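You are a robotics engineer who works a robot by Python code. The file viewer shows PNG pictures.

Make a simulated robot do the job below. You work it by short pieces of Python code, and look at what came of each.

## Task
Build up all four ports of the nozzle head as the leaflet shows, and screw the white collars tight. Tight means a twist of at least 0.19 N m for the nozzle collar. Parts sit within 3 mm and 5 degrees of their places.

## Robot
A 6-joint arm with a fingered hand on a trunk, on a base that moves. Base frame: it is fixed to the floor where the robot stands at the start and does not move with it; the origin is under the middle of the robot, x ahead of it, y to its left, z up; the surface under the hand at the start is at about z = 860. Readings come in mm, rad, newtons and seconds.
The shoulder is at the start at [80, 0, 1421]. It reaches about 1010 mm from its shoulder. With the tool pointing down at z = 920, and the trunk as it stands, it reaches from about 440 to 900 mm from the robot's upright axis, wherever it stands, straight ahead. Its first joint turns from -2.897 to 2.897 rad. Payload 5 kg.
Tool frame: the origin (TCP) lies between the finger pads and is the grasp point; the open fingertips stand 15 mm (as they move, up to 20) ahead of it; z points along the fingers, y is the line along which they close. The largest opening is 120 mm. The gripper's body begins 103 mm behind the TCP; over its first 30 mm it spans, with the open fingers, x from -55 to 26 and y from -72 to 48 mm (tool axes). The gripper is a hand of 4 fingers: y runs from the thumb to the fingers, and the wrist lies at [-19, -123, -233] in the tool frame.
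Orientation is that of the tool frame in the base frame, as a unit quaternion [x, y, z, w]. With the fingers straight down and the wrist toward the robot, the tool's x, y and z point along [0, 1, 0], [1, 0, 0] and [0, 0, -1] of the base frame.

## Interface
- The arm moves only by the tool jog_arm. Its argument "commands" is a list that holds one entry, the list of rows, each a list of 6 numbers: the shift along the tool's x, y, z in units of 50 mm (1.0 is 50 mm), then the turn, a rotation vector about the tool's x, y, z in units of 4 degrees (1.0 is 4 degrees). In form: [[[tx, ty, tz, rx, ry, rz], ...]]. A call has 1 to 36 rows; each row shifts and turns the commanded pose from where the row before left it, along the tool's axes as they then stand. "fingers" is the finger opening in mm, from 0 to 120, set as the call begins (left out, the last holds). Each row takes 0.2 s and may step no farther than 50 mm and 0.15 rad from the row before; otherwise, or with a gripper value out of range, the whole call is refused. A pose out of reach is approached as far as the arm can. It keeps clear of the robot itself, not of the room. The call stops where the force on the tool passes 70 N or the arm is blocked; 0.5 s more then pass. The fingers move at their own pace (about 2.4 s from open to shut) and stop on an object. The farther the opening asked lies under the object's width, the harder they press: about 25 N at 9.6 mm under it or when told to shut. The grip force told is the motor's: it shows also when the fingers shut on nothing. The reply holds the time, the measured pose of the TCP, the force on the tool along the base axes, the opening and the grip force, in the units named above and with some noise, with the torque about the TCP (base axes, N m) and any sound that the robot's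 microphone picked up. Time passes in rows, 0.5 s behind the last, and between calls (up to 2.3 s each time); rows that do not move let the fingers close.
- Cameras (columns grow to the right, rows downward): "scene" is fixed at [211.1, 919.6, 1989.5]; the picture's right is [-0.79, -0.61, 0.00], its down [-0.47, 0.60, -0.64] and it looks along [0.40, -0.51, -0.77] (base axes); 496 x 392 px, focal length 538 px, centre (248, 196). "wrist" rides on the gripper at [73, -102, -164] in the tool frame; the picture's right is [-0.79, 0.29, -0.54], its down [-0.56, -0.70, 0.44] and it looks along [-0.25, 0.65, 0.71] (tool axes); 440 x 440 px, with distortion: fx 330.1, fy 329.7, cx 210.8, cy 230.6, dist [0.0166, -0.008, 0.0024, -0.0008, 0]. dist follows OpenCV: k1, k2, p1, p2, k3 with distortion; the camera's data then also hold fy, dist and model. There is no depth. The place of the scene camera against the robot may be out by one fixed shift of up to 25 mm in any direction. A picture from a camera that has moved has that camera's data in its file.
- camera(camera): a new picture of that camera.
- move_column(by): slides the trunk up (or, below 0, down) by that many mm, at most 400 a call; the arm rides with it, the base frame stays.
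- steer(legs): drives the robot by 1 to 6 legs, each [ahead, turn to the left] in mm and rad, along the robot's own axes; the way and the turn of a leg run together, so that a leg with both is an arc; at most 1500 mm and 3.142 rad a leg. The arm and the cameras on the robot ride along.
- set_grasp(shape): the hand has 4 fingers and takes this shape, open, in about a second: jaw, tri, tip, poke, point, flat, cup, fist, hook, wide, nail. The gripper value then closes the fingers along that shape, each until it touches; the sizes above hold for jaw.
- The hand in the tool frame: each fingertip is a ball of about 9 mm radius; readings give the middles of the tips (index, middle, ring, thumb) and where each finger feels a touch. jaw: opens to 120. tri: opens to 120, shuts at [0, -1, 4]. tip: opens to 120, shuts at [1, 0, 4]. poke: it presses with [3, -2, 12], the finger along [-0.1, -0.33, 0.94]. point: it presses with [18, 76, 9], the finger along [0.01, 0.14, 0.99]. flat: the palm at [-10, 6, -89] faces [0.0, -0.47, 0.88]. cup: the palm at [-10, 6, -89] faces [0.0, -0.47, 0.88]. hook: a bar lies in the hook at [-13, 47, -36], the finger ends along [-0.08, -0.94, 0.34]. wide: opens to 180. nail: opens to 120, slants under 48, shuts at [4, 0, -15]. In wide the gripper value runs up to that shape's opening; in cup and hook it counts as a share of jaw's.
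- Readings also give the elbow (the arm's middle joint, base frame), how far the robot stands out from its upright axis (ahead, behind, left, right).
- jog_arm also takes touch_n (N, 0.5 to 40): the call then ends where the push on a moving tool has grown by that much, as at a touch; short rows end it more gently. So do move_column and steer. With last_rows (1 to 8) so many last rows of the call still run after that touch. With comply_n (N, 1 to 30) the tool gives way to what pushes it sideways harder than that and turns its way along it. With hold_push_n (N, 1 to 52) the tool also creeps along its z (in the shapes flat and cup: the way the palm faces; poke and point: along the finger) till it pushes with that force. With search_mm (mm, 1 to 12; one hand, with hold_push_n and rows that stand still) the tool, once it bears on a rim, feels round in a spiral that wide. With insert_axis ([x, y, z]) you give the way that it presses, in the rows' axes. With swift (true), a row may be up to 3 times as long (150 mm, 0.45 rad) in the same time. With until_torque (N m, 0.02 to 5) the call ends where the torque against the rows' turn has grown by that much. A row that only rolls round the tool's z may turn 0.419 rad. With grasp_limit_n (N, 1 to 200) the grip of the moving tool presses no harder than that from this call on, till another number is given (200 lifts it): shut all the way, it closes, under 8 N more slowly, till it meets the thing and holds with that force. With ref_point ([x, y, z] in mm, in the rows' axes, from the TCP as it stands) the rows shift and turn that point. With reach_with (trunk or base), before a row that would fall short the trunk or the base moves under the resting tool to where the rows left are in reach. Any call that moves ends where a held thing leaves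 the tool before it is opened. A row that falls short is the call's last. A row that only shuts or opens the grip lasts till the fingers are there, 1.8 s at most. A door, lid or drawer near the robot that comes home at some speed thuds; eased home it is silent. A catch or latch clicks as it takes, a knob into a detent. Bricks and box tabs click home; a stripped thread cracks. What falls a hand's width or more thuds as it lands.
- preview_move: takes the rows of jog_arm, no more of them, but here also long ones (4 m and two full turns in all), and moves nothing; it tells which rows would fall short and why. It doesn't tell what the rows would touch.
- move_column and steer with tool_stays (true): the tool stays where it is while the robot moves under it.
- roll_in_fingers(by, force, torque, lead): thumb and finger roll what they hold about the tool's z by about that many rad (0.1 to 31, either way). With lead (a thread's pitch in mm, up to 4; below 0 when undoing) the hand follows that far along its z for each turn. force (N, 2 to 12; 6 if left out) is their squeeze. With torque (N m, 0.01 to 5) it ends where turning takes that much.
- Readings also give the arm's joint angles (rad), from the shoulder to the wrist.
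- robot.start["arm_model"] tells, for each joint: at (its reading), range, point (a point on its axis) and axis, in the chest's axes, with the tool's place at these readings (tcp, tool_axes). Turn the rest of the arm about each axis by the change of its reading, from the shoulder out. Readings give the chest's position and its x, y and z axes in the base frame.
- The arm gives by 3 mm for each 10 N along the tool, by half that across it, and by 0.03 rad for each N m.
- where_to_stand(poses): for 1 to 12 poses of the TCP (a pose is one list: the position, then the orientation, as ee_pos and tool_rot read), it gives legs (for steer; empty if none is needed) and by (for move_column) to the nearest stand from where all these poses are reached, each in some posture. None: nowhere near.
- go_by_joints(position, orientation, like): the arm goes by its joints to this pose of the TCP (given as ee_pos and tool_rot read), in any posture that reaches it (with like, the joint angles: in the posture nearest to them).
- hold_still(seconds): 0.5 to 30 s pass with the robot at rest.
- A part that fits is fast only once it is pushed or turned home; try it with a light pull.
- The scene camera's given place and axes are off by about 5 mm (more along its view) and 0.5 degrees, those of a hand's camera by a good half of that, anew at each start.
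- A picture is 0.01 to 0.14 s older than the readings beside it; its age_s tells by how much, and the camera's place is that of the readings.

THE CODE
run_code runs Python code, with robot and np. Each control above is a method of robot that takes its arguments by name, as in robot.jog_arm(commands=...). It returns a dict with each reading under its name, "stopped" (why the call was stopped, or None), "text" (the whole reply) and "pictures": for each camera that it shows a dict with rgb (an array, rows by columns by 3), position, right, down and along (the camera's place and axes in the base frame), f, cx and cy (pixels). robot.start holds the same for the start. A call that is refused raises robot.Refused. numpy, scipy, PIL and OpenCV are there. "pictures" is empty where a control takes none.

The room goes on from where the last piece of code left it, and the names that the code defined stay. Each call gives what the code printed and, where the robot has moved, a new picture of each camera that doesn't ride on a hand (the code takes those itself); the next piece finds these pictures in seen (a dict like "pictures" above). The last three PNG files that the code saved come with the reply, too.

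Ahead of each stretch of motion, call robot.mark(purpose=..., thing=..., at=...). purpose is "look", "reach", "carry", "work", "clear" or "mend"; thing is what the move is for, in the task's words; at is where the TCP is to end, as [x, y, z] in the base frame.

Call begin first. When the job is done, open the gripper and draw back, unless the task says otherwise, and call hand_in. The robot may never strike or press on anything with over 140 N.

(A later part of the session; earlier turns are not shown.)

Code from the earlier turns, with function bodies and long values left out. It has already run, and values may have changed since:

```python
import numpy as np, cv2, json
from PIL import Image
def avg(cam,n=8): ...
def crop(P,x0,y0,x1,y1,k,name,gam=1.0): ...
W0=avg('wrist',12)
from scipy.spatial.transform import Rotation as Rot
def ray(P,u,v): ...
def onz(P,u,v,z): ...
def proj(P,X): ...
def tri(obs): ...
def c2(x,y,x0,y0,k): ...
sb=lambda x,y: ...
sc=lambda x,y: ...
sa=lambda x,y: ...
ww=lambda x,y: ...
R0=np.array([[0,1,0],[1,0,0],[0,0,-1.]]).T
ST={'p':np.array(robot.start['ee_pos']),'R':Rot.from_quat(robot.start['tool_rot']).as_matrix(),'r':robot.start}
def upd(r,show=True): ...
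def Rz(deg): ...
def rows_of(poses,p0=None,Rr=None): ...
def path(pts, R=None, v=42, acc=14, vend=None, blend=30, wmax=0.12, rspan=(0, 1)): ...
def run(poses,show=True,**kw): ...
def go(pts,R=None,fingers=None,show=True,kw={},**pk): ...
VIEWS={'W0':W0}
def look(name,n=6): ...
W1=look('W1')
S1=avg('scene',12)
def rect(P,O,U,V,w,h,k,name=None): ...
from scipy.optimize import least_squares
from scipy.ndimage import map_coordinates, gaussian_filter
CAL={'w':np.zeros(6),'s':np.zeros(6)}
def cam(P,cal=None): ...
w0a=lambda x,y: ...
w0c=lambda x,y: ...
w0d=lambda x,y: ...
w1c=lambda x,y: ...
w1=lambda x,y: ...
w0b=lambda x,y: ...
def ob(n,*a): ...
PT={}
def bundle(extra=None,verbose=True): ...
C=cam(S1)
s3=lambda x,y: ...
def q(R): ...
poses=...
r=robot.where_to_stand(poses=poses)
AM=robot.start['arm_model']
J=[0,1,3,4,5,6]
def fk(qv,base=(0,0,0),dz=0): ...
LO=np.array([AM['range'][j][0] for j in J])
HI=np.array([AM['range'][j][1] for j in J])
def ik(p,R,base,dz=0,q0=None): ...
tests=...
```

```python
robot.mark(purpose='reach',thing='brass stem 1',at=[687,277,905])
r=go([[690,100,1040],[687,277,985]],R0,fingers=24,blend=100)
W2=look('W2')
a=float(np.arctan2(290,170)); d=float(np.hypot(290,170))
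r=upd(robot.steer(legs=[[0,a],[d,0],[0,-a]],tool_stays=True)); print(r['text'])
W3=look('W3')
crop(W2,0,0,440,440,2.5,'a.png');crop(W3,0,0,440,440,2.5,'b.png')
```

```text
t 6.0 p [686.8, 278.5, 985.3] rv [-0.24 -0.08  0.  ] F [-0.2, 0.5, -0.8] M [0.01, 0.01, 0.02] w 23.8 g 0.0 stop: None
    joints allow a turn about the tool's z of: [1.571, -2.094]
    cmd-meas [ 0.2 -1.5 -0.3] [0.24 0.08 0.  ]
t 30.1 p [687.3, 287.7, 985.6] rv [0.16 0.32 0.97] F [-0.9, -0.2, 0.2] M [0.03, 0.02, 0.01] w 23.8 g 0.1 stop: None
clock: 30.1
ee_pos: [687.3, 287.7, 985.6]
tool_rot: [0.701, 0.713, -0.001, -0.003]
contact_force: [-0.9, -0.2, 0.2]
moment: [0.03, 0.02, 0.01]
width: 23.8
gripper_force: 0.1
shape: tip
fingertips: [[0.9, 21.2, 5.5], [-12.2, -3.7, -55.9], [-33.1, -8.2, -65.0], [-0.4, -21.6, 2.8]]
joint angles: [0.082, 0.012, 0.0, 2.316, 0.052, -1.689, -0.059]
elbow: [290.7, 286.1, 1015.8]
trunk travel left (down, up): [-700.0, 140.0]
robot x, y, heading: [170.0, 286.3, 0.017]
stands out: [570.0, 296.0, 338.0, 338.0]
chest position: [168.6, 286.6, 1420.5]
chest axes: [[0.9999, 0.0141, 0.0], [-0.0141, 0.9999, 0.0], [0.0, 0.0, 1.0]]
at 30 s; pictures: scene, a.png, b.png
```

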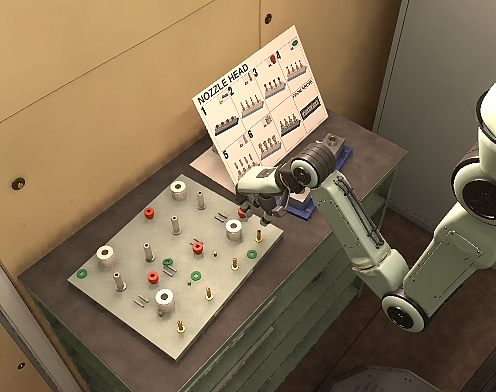

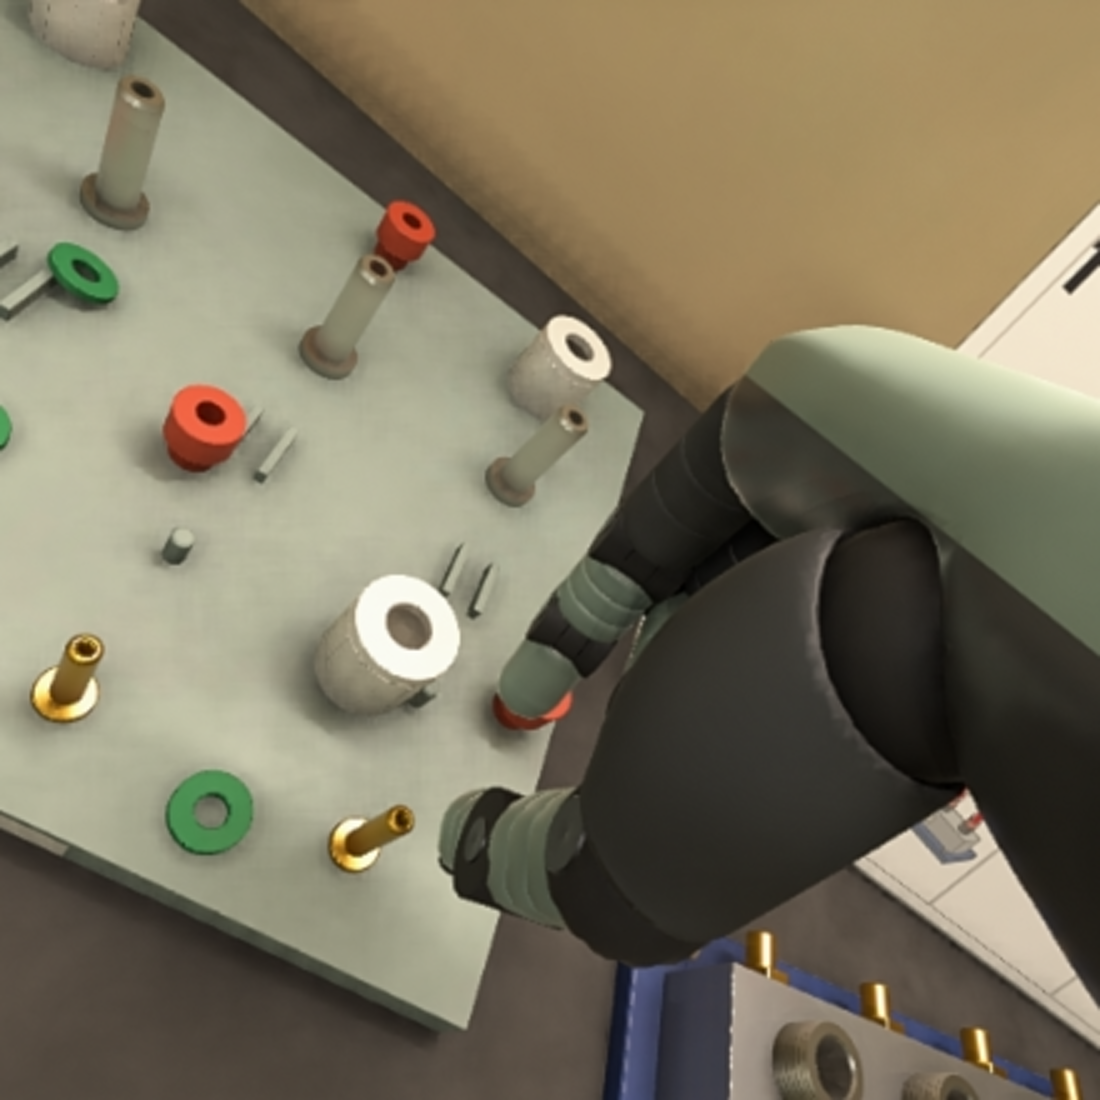

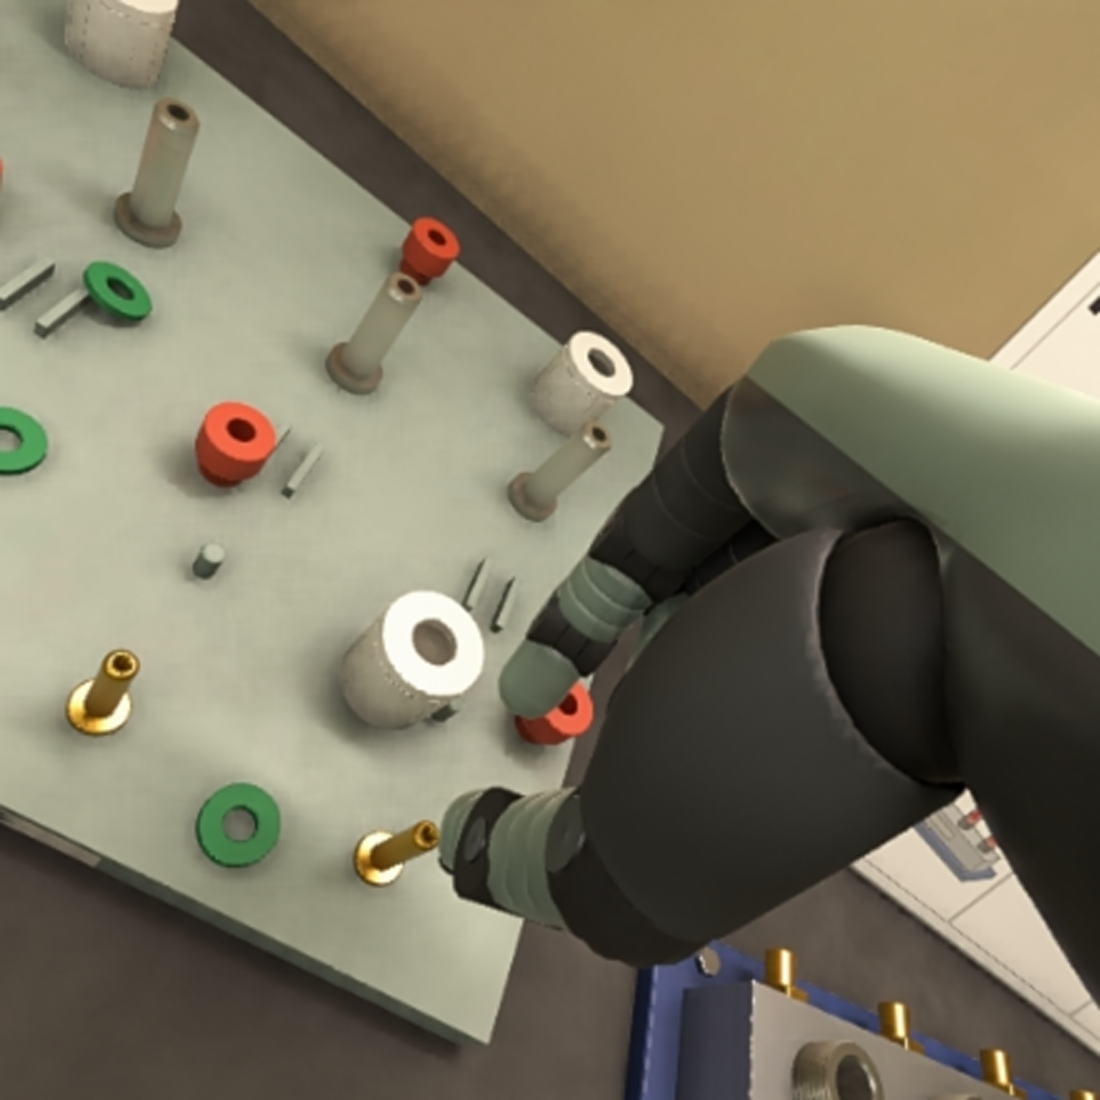

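```python
ST['cp']=ST['p'].copy(); ST['cR']=ST['R'].copy()
for i in range(3):
    p=robot.camera(camera='wrist'); print(list(p.keys())); p=p['pictures']['wrist']; print(p['position'],p['right'].tolist(),p['age_s'])
for n in ['W0','W1','W2','W3']:
    P=VIEWS[n]; M=np.c_[P['right'],P['down'],P['along']]
    print(n,P['tR'].T@(P['position']-P['tp']),np.round(P['tR'].T@M,4).T.tolist())
crop(W3,10,245,190,365,8,'a.png')
crop(W3,20,30,270,220,6,'b.png')
crop(W3,125,215,245,375,8,'c.png')
```

```text
['stopped', 'text', 'taken', 'pictures']
[ 585.4  359.5 1149.8] [0.3041, -0.7859, 0.5383] 0.021
['stopped', 'text', 'taken', 'pictures']
[ 585.4  359.5 1149.8] [0.3041, -0.7859, 0.5383] 0.021
['stopped', 'text', 'taken', 'pictures']
[ 585.4  359.5 1149.8] [0.3041, -0.7859, 0.5383] 0.021
W0 [  73.97 -101.27 -163.25] [[-0.7909, 0.2888, -0.5395], [-0.5582, -0.7017, 0.4428], [-0.2507, 0.6513, 0.7162]]
W1 [  72.7 -102.8 -161.8] [[-0.7893, 0.2892, -0.5417], [-0.5605, -0.6997, 0.4431], [-0.2509, 0.6534, 0.7143]]
W2 [  73.4  -101.27 -164.16] [[-0.7902, 0.2896, -0.5399], [-0.5592, -0.7012, 0.4423], [-0.2506, 0.6515, 0.7161]]
W3 [  73.99 -101.59 -163.42] [[-0.7894, 0.2877, -0.5422], [-0.5591, -0.7016, 0.4418], [-0.2534, 0.6519, 0.7147]]
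at 30 s; pictures: a.png, b.png, c.png
```

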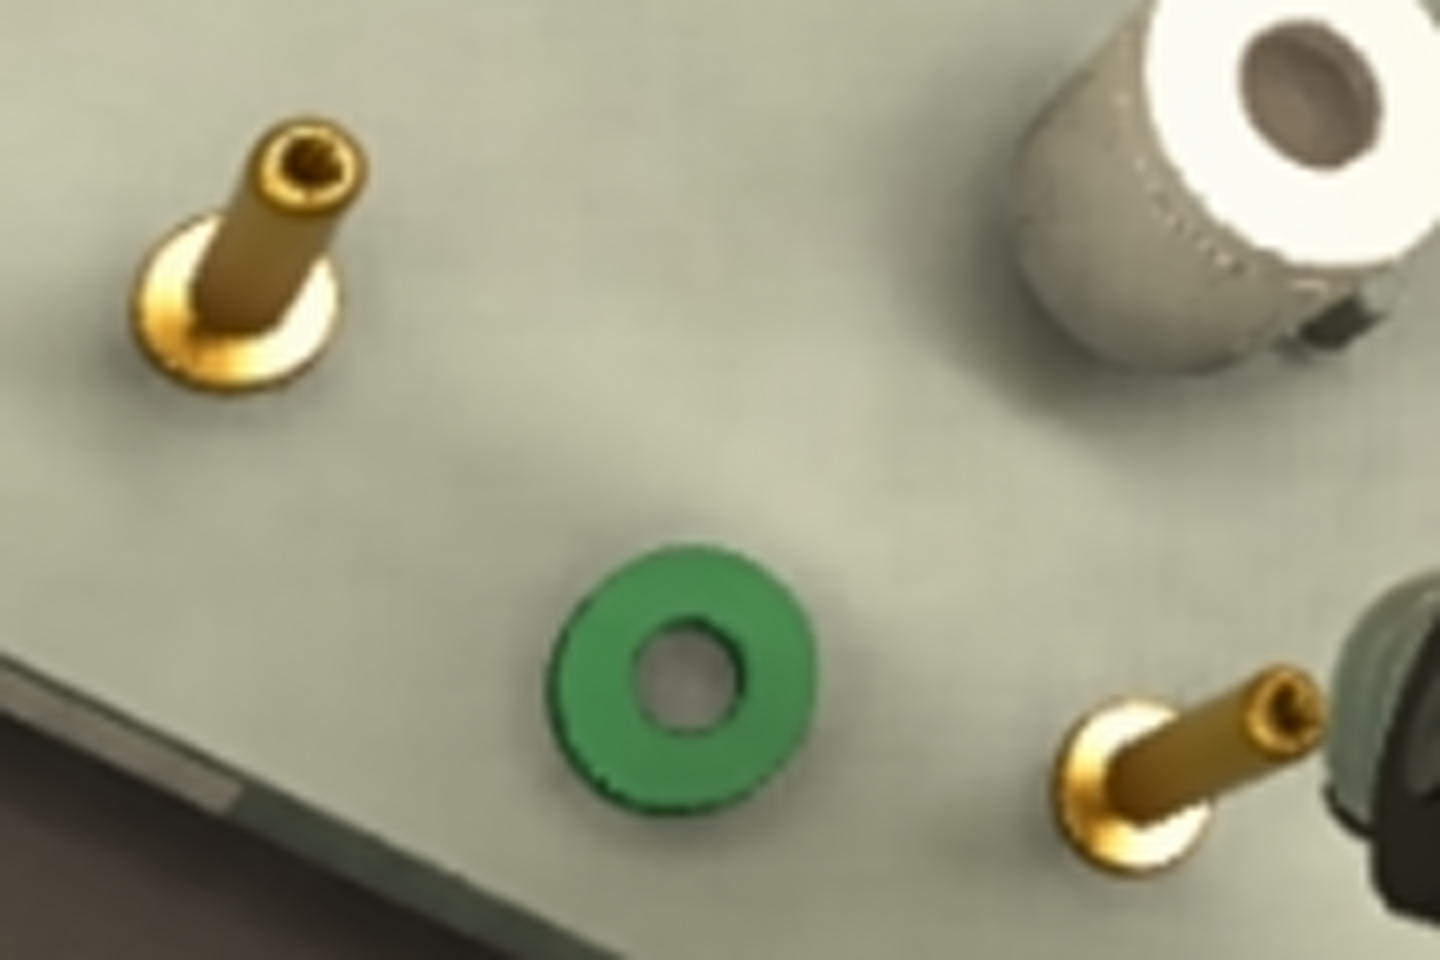

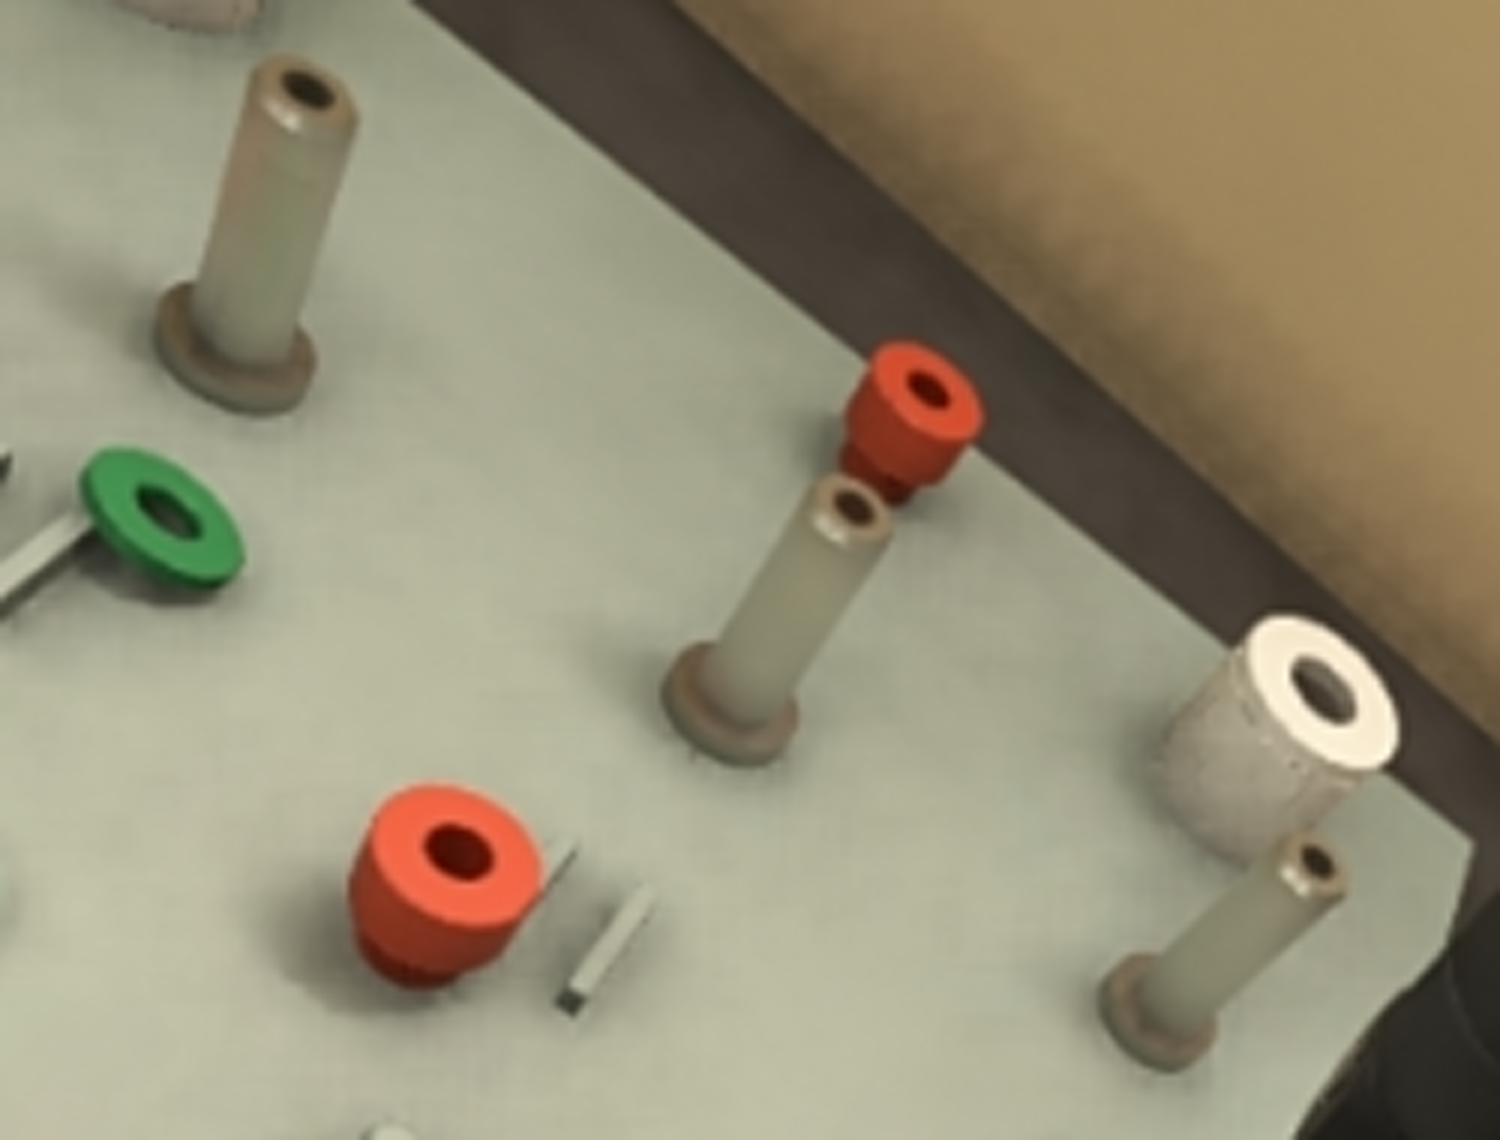

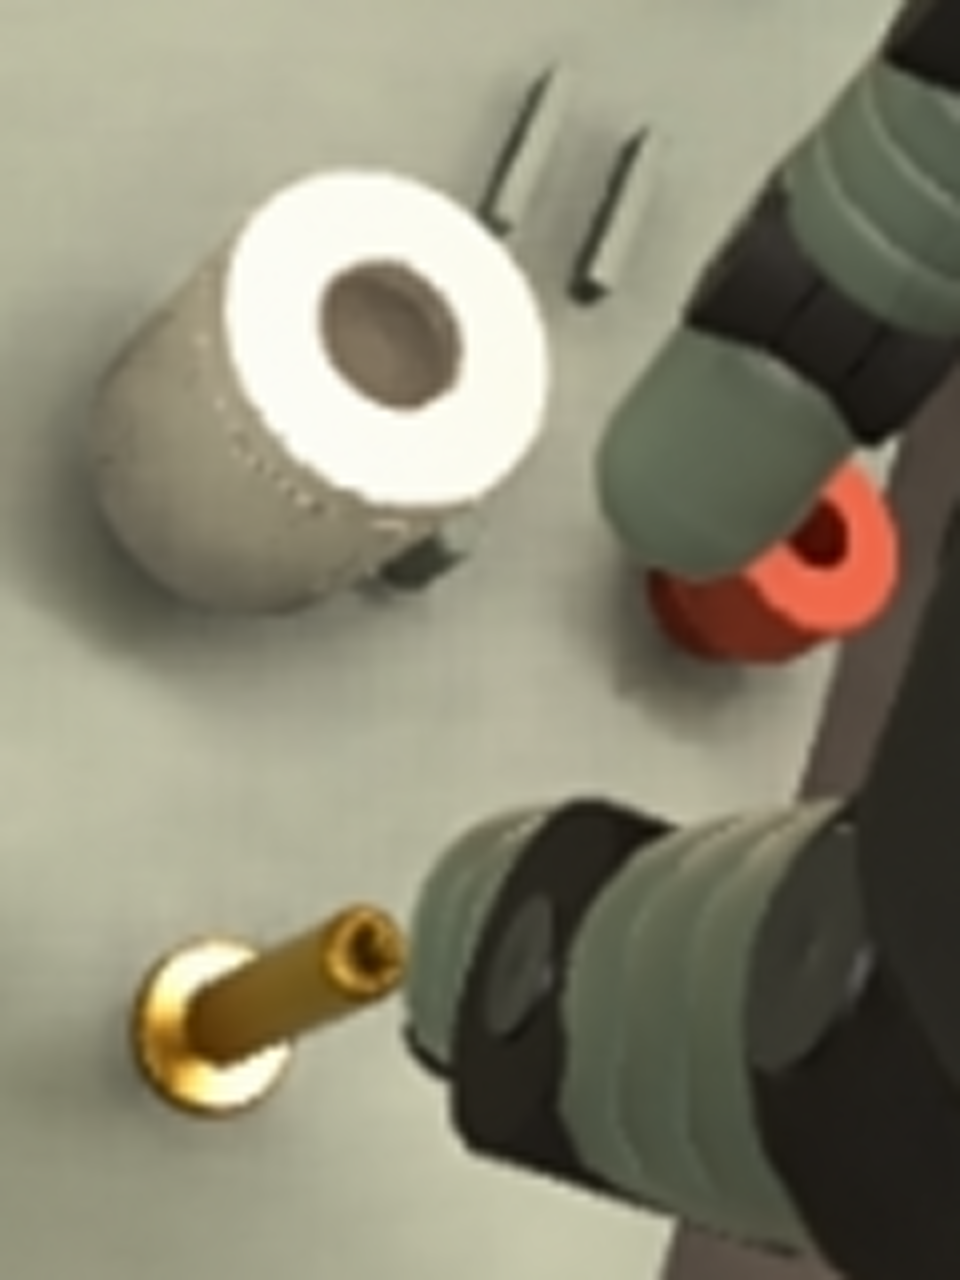

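```python
# solids of revolution: list of (r,z0,z1), hole radius, names of free dims
DIM={'b':dict(rf=8.6,hf=3.,rs=4.3,H=38.,rh=2.2),'r':dict(r0=9.,h0=12.,r1=13.,H=29.,rh=4.8),'g':dict(r=13.,H=3.,rh=5.3),
     'n':dict(rf=12.5,hf=4.,rs=7.8,H=59.,rh=3.8),'c':dict(r=20.,H=40.,rh=8.7),'p':dict(r=14.,H=18.,rh=9.7)}
def solid(k,d):
    if k in 'bn': return [(d['rf'],0,d['hf']),(d['rs'],d['hf'],d['H'])]
    if k=='r': return [(d['r0'],0,d['h0']),(d['r1'],d['h0'],d['H'])]
    return [(d['r'],0,d['H'])]
def axR(t): return Rot.from_rotvec(np.radians([t[0],t[1],0])).as_matrix()
def feats(k,d,pose,o,step=1.2):
    # returns descriptors (type,i,which,param) of visible outline samples
    Rm=axR(pose[3:5]); ol=Rm.T@(o-pose[:3]); so=solid(k,d); F=[]
    for i,(r,z0,z1) in enumerate(so):
        n=max(16,int(2*np.pi*r/step)); ph=np.arctan2(ol[1],ol[0])
        for a in np.arange(n)*2*np.pi/n:
            front=np.cos(a-ph)>r/np.hypot(*ol[:2])
            thin=(z1-z0)<5.
            soft=k in 'bn' or thin
            if not(front and soft): F.append((0,i,1,a))
            if front and not (i>0 and r<so[i-1][0]): F.append((0,i,0,a))
        if z1-z0>6 and np.hypot(*ol[:2])>r*1.05:
            for t in np.arange(2,z1-z0-2,step*1.5)/(z1-z0): F+= [(1,i,-1,t),(1,i,1,t)]
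    n=max(12,int(2*np.pi*d['rh']/step))
    for a in np.arange(n)*2*np.pi/n:
        if k=='g' and np.cos(a-ph)<0.2: F.append((2,0,0,a)) if np.cos(a-ph)<-0.2 else None
        elif k!='b': F.append((2,0,1,a))
    F=np.array(F); X,_=fpts(k,d,pose,o,F); Xl=(X-pose[:3])@Rm; vis=np.ones(len(F),bool)
    for s in np.r_[0.6:70:0.8]:
        u=ol-Xl; Y=Xl+u/np.linalg.norm(u,axis=1)[:,None]*s; rr=np.hypot(Y[:,0],Y[:,1])
        for r,z0,z1 in so: vis&=~((rr<r-.15)&(Y[:,2]>z0+.1)&(Y[:,2]<z1-.1)&(rr>d['rh']+.1))
    return F[vis]
def fpts(k,d,pose,o,F):
    Rm=axR(pose[3:5]); ol=Rm.T@(o-pose[:3]); so=np.array(solid(k,d),float); ty=F[:,0]; s=so[F[:,1].astype(int)]
    r=np.where(ty==2,d['rh'],s[:,0]); ph=np.arctan2(ol[1],ol[0])
    a=np.where(ty==1,ph+F[:,2]*np.arccos(np.clip(r/np.hypot(*ol[:2]),-1,1)),F[:,3])
    z=np.where(ty==1,s[:,1]+F[:,3]*(s[:,2]-s[:,1]),np.where(ty==2,F[:,2]*d['H'],np.where(F[:,2]==1,s[:,2],s[:,1])))
    if k in 'bn':
        top=(ty==0)&(F[:,1]==1)&(F[:,2]==1); z=z-top*(0.6 if k=='b' else 1.2)
    X=np.c_[r*np.cos(a),r*np.sin(a),z]; T=np.where((ty==1)[:,None],[0,0,1.],np.c_[-np.sin(a),np.cos(a),0*a])
    return X@Rm.T+pose[:3],T@Rm.T
def handmask(P):
    if 'dist' not in P: return np.zeros(P['rgb'].shape[:2],bool)
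    if 'mask' in P: return P['mask']
    m=np.zeros((440,440),np.uint8)
    pl=np.array([[860,318],[760,340],[715,395],[585,545],[520,620],[490,680],[495,720],[540,728],[580,690],[620,660],[575,780],[470,780],[432,815],[435,880],[460,912],[560,935],[620,975],[700,970],[960,800],[1100,1020],[1100,390]])/2.5
    cv2.fillPoly(m,[pl.astype(np.int32)],1); return m>0
def edges(P,C,k,d,pose,rng=2.5,mask=None,thr=5):
    F=feats(k,d,pose,C['position'],1.2 if 'dist' in P else 2.5); X,T=fpts(k,d,pose,C['position'],F); u=proj(C,X); t=proj(C,X+.1*T)-u; t/=np.linalg.norm(t,axis=1)[:,None]+1e-9; n=np.c_[-t[:,1],t[:,0]]
    H,Wd=P['rgb'].shape[:2]; ok=(u[:,0]>3)&(u[:,0]<Wd-4)&(u[:,1]>3)&(u[:,1]<H-4); m=handmask(P) if mask is None else mask
    ok&=~m[np.clip(u[:,1].round().astype(int),0,H-1),np.clip(u[:,0].round().astype(int),0,Wd-1)]
    F,u,n=F[ok],u[ok],n[ok]
    if not len(F): return F,u,n
    if 'sp' not in P:
        from scipy.ndimage import spline_filter
        P['sp']=[spline_filter(gaussian_filter(P['rgb'][...,c].astype(float),.5),3) for c in range(3)]
    s=np.arange(-rng-.5,rng+.51,.1); Q=u[:,None]+s[None,:,None]*n[:,None]
    pr=np.stack([map_coordinates(P['sp'][c],[Q[...,1],Q[...,0]],order=3,prefilter=False,mode='nearest') for c in range(3)],-1)
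    g=np.linalg.norm(pr[:,10:]-pr[:,:-10],axis=-1); s=s[5:-5]; j=np.argmax(g*np.exp(-.5*(s/(rng*.9))**2),1)
    for _ in range(6):
        i=np.arange(len(j)); jl,jr=np.maximum(j-1,0),np.minimum(j+1,len(s)-1); j=np.where(g[i,jl]>g[i,j],jl,np.where(g[i,jr]>g[i,j],jr,j))
    ok=(j>0)&(j<len(s)-1)&(g[np.arange(len(j)),j]>thr)
    return F[ok],(u+s[j][:,None]*n)[ok],n[ok]
def eres(C,k,d,pose,E):
    F,e,n=E; X,_=fpts(k,d,pose,C['position'],F); return np.sum((proj(C,X)-e)*n,1)
def overlay(P,items,name,k=7,box=None,C=None,pad=14,gam=1.0,ret=False):
    C=cam(P) if C is None else C; U=[proj(C,fpts(kk,DIM[kk],np.array(po,float),C['position'],feats(kk,DIM[kk],np.array(po,float),C['position']))[0]) for kk,po in items]; U=np.concatenate(U)
    H,Wd=P['rgb'].shape[:2]
    if box is None: box=[max(0,int(U[:,0].min())-pad),max(0,int(U[:,1].min())-pad),min(Wd,int(U[:,0].max())+pad),min(H,int(U[:,1].max())+pad)]
    x0,y0,x1,y1=box; a=cv2.resize(P['rgb'][y0:y1,x0:x1].astype(np.float32),None,fx=k,fy=k,interpolation=cv2.INTER_CUBIC); a=np.ascontiguousarray((255*(np.clip(a,0,255)/255)**gam).astype(np.uint8))
    for u,v in U: cv2.circle(a,(int(round((u-x0+.5)*k-.5)),int(round((v-y0+.5)*k-.5))),1 if k<6 else 2,(0,90,255),-1)
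    if ret: return a
    Image.fromarray(a).save(name)
ZT=874.
OBJ={'b1':[686.7,277.3],'b2':[683.5,378.5],'b3':[679.4,480.1],'b4':[675.8,580.7],'r1':[765.5,242.7],'r2':[782.9,399.3],'r3':[811.7,527.3],'r4':[955.9,393.9],
 'g1':[673.2,324],'g2':[741.7,455.1],'g4':[963.8,619],'n1':[871.8,285.4],'n2':[868.4,386.2],'n3':[865.1,486.9],'n4':[861.3,587.6],'c1':[745.7,304.4],'c2':[744.2,555.4],'c3':[944.7,292.6],'c4':[941.5,555.1]}
OBJ={n:np.r_[v,ZT,0,0] for n,v in OBJ.items()}
for i in range(1,5): OBJ['p%d'%i]=np.r_[PT['port%d'%i][:2],910,0,0]
overlay(W3,[(n[0],v) for n,v in OBJ.items() if n not in('g4','b4')],'a.png',3,[0,0,440,440])
overlay(W2,[(n[0],v) for n,v in OBJ.items() if n not in('g4','b4')],'b.png',3,[0,0,440,440])
```

```text
at 30 s; pictures: a.png, b.png
```

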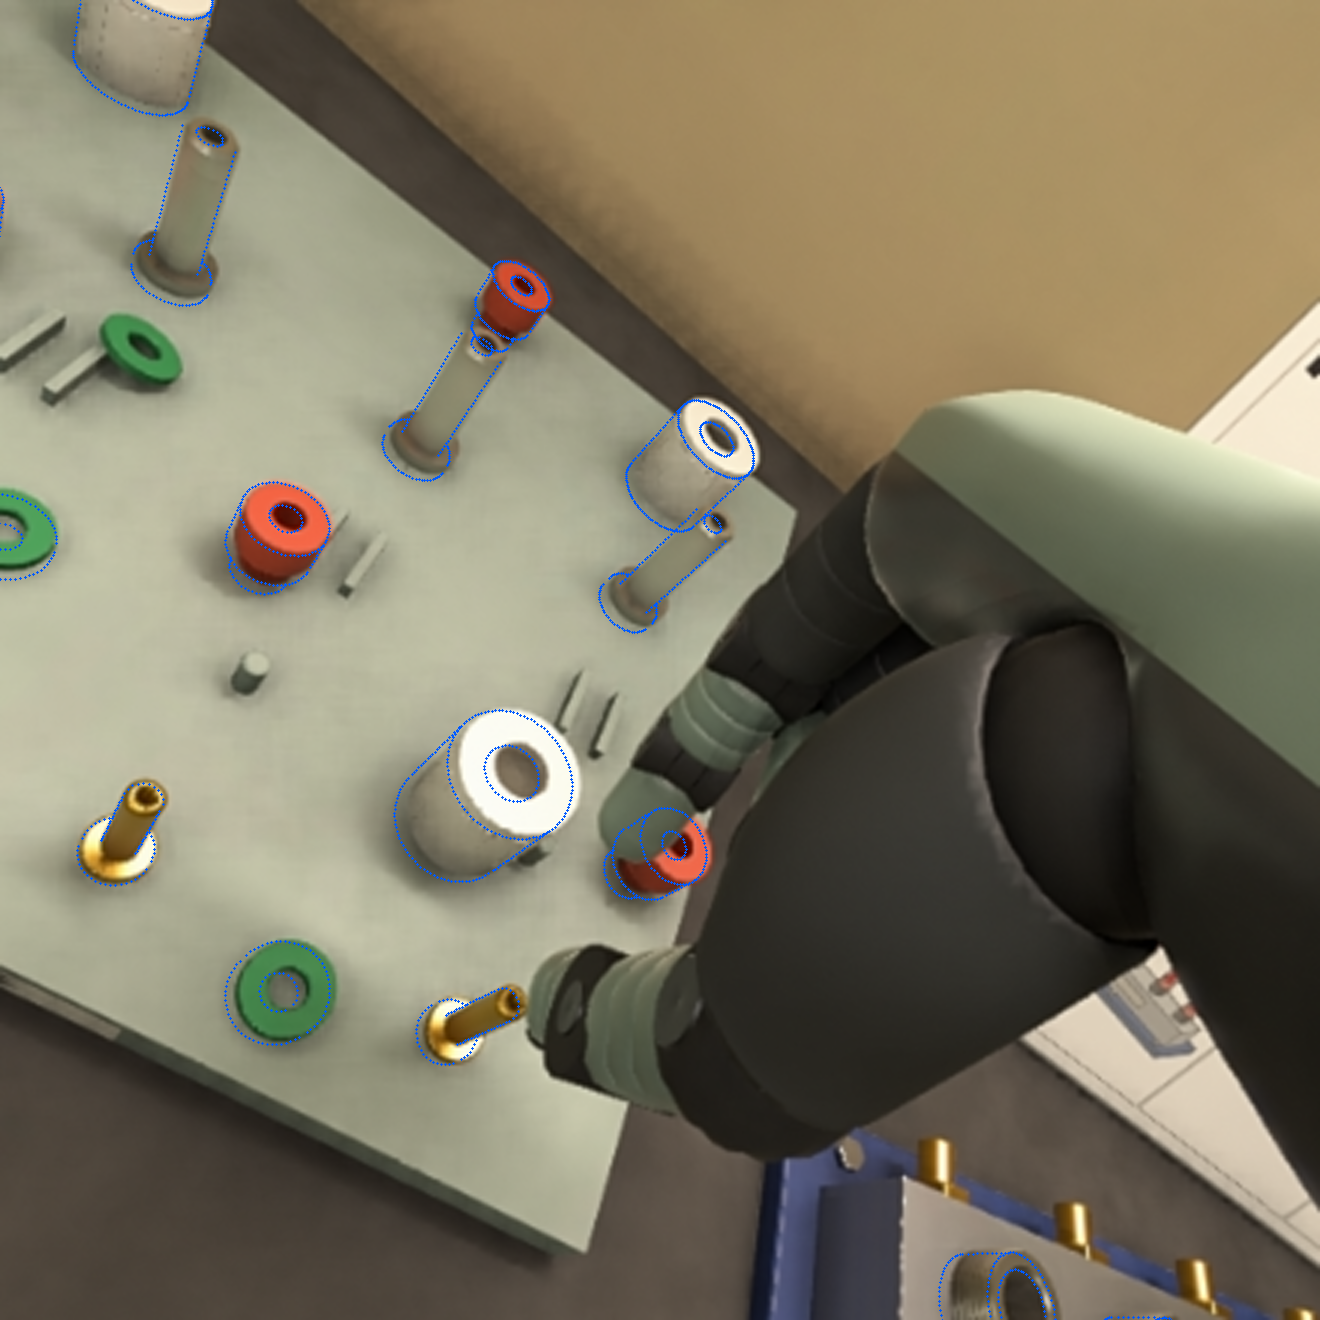

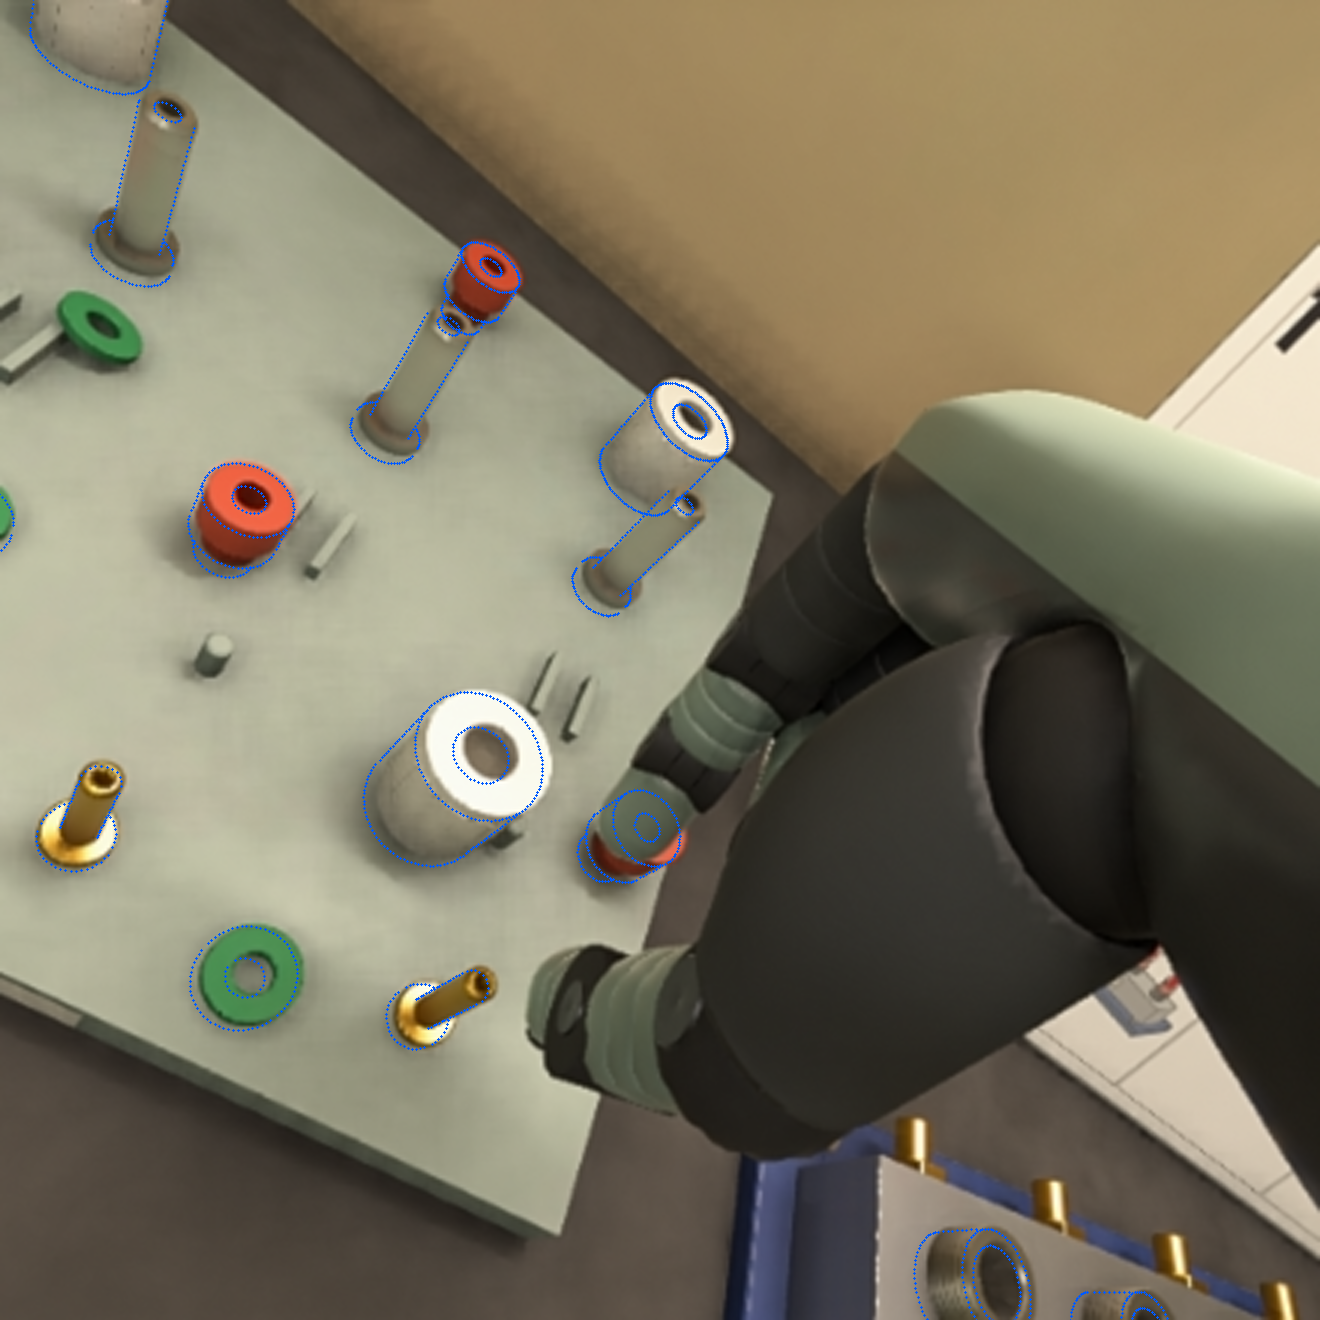

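```python
ZS={'t':876.5,'p':911.}
DIM['b'].update(H=35.5,rf=8.3);DIM['r'].update(H=26.5,r1=12.5,h0=11);DIM['n'].update(H=57,rf=12,rs=7.5);DIM['c'].update(H=38,r=19.5,rh=8.1);DIM['g'].update(r=12.4,H=2.5);DIM['p'].update(H=17)
DIM0={k:dict(v) for k,v in DIM.items()}
VERR={}
def camv(v,cw=None,cs=None,ve=None):
    P=VIEWS[v]; ve=VERR.get(v,np.zeros(6)) if ve is None else ve
    return cam(P,{'w':(CAL['w'] if cw is None else cw)+ve,'s':(CAL['s'] if cs is None else cs)+ve})
PAIRS=[('S1',n) for n in OBJ]+[('W0',n) for n in ['n1','n2','c1','c3','r1','r4','p3','p4','p1']]+[('W1',n) for n in ['p2','p3','p4']]+[(v,n) for v in('W2','W3') for n in ['b1','b2','g1','r2','r4','n1','n2','n3','c1','c3','c4','p1','p2']]+[('W3','g2')]
m=np.zeros((440,440),np.uint8); cv2.fillPoly(m,[(np.array([[680,255],[590,285],[425,420],[440,560],[420,670],[330,745],[275,850],[280,880],[385,880],[500,810],[780,650],[880,800],[880,310]])/2).astype(np.int32)],1); W0['mask']=m>0
def joint(pairs,rngs=(3,2,1.5),fixdim=False,extra=None):
    for rng in rngs:
        X={'cw':CAL['w'].copy(),'cs':CAL['s'].copy(),'zt':np.array([ZS['t']]),'zp':np.array([ZS['p']])}
        for k in DIM: X['d'+k]=np.array(list(DIM[k].values()),float)
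        for v,n in pairs: X['o'+n]=OBJ[n][:2].copy(); X['v'+v]=VERR.get(v,np.zeros(6)).copy()
        off={};c=0
        for k,v in X.items(): off[k]=c; c+=len(v)
        def pose(n): return np.r_[X['o'+n],X['zp' if n[0]=='p' else 'zt'],0,0]
        def dd(k): return dict(zip(DIM[k].keys(),X['d'+k]))
        blocks=[]
        for v,n in pairs:
            E=edges(VIEWS[v],camv(v),n[0],dd(n[0]),pose(n),rng if v[0]!='S' else min(rng,1.5))
            if len(E[0])<8: continue
            keys=['cs' if v[0]=='S' else 'cw','v'+v,'d'+n[0],'o'+n,'zp' if n[0]=='p' else 'zt']
            blocks.append((keys,(lambda v=v,n=n,E=E:eres(camv(v,X['cw'],X['cs'],X['v'+v]),n[0],dd(n[0]),pose(n),E)),0.9 if v[0]!='S' else 1.3,.35,(v,n)))
        blocks.append((['cw'],lambda:X['cw']/[1.5,1.5,2.5,.3,.3,.3],1,None,None)); blocks.append((['cs'],lambda:X['cs']/[15,15,15,.5,.5,.5],1,None,None))
        for k in X:
            if k[0]=='v': blocks.append(([k],lambda k=k:X[k]/([.15,.15,.15,.03,.03,.03] if k[1]!='S' else 1e-3),1,None,None))
            if k[0]=='d': blocks.append(([k],lambda k=k,d0=np.array(list((DIM if fixdim else DIM0)[k[1]].values())):(X[k]-d0)/(1e-3 if fixdim else 2),1,None,None))
        ps=['op%d'%i for i in range(1,5)]
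        if all(p in X for p in ps): blocks.append((ps,lambda:np.diff([X[p] for p in ps],2,axis=0).ravel()/.05,1,None,None))
        if extra: blocks+=extra(X)
        for it in range(3):
            A=np.eye(c)*1e-6; b=np.zeros(c)
            for keys,f,sg,rb,_ in blocks:
                r=f(); Jm=[]; ii=[]
                for k in keys:
                    for j in range(len(X[k])):
                        X[k][j]+=1e-3; Jm.append((f()-r)/1e-3); X[k][j]-=1e-3; ii.append(off[k]+j)
                Jm=np.array(Jm).T; w=np.ones(len(r))/sg**2/(1 if rb is None else 1+(r/(rb*rng/1.5))**2)
                A[np.ix_(ii,ii)]+=Jm.T@(Jm*w[:,None]); b[ii]-=Jm.T@(w*r)
            dx=np.linalg.solve(A,b)
            for k in X: X[k]=X[k]+dx[off[k]:off[k]+len(X[k])]
        CAL['w'],CAL['s']=X['cw'],X['cs']; ZS['t'],ZS['p']=X['zt'][0],X['zp'][0]
        for k in DIM: DIM[k]=dd(k)
        for v,n in pairs: OBJ[n]=pose(n); VERR[v]=X['v'+v]
    sd=np.sqrt(np.diag(np.linalg.inv(A))); print('CAL',CAL,'sd',sd[:6],ZS,sd[12:14])
    for k in DIM: print(k,{a:round(float(b),2) for a,b in DIM[k].items()})
    print({n:OBJ[n][:2].round(1).tolist() for n in sorted({n for v,n in pairs})})
    print({v:e.round(2).tolist() for v,e in VERR.items() if v[0]!='S'})
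    print('med res',[(t,round(float(np.median(abs(f()))),2)) for _,f,_,_,t in blocks if t and np.median(abs(f()))>.3])
import time; t=time.time(); joint(PAIRS); print(time.time()-t)
overlay(W3,[(n[0],v) for n,v in OBJ.items() if n not in('g4','b4')],'a.png',4,[0,0,300,440],C=camv('W3'))
overlay(W1,[('p',OBJ['p%d'%i]) for i in(2,3,4)],'b.png',7,[0,235,190,375],C=camv('W1'))
overlay(S1,[(n[0],v) for n,v in OBJ.items()],'c.png',5,[60,120,360,365],C=camv('S1'))
```

```text
CAL {'w': array([-0.22, -0.11, -0.22,  0.03,  0.06, -0.13]), 's': array([-4.17, -3.12,  8.12,  0.12, -0.13,  0.24])} sd [1.49 1.49 2.45 0.08 0.06 0.05] {'t': np.float64(881.078491999046), 'p': np.float64(913.7779602079831)} [2.13 2.09]
b {'rf': 7.87, 'hf': 2.51, 'rs': 4.44, 'H': 32.23, 'rh': 2.2}
r {'r0': 8.38, 'h0': 10.3, 'r1': 12.38, 'H': 25.13, 'rh': 4.87}
g {'r': 12.71, 'H': 2.36, 'rh': 4.89}
n {'rf': 12.43, 'hf': 5.52, 'rs': 7.92, 'H': 55.8, 'rh': 3.64}
c {'r': 19.48, 'H': 37.69, 'rh': 8.51}
p {'r': 13.99, 'H': 15.92, 'rh': 9.77}
{'b1': [686.5, 278.0], 'b2': [682.8, 379.0], 'b3': [680.0, 477.8], 'b4': [676.2, 578.5], 'c1': [745.6, 303.9], 'c2': [744.3, 554.0], 'c3': [943.3, 292.5], 'c4': [939.4, 553.5], 'g1': [673.0, 324.2], 'g2': [741.3, 455.1], 'g4': [962.0, 617.2], 'n1': [871.1, 285.3], 'n2': [867.6, 385.4], 'n3': [864.1, 485.6], 'n4': [860.3, 585.7], 'p1': [683.9, 103.7], 'p2': [692.9, 36.3], 'p3': [701.9, -31.1], 'p4': [710.9, -98.5], 'r1': [765.2, 243.3], 'r2': [782.7, 399.2], 'r3': [810.7, 526.2], 'r4': [954.8, 393.1]}
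{'W0': [0.19, -0.02, -0.06, 0.03, 0.04, -0.04], 'W1': [-0.09, -0.03, -0.01, 0.0, -0.02, 0.02], 'W2': [-0.09, 0.07, 0.2, -0.03, -0.01, 0.0], 'W3': [-0.01, -0.01, -0.13, 0.01, -0.0, 0.02]}
med res [(('S1', 'b2'), 0.36), (('S1', 'b4'), 0.31), (('S1', 'p4'), 0.4), (('W2', 'c4'), 0.55)]
8.066334247589111
at 30 s; pictures: a.png, b.png, c.png
```

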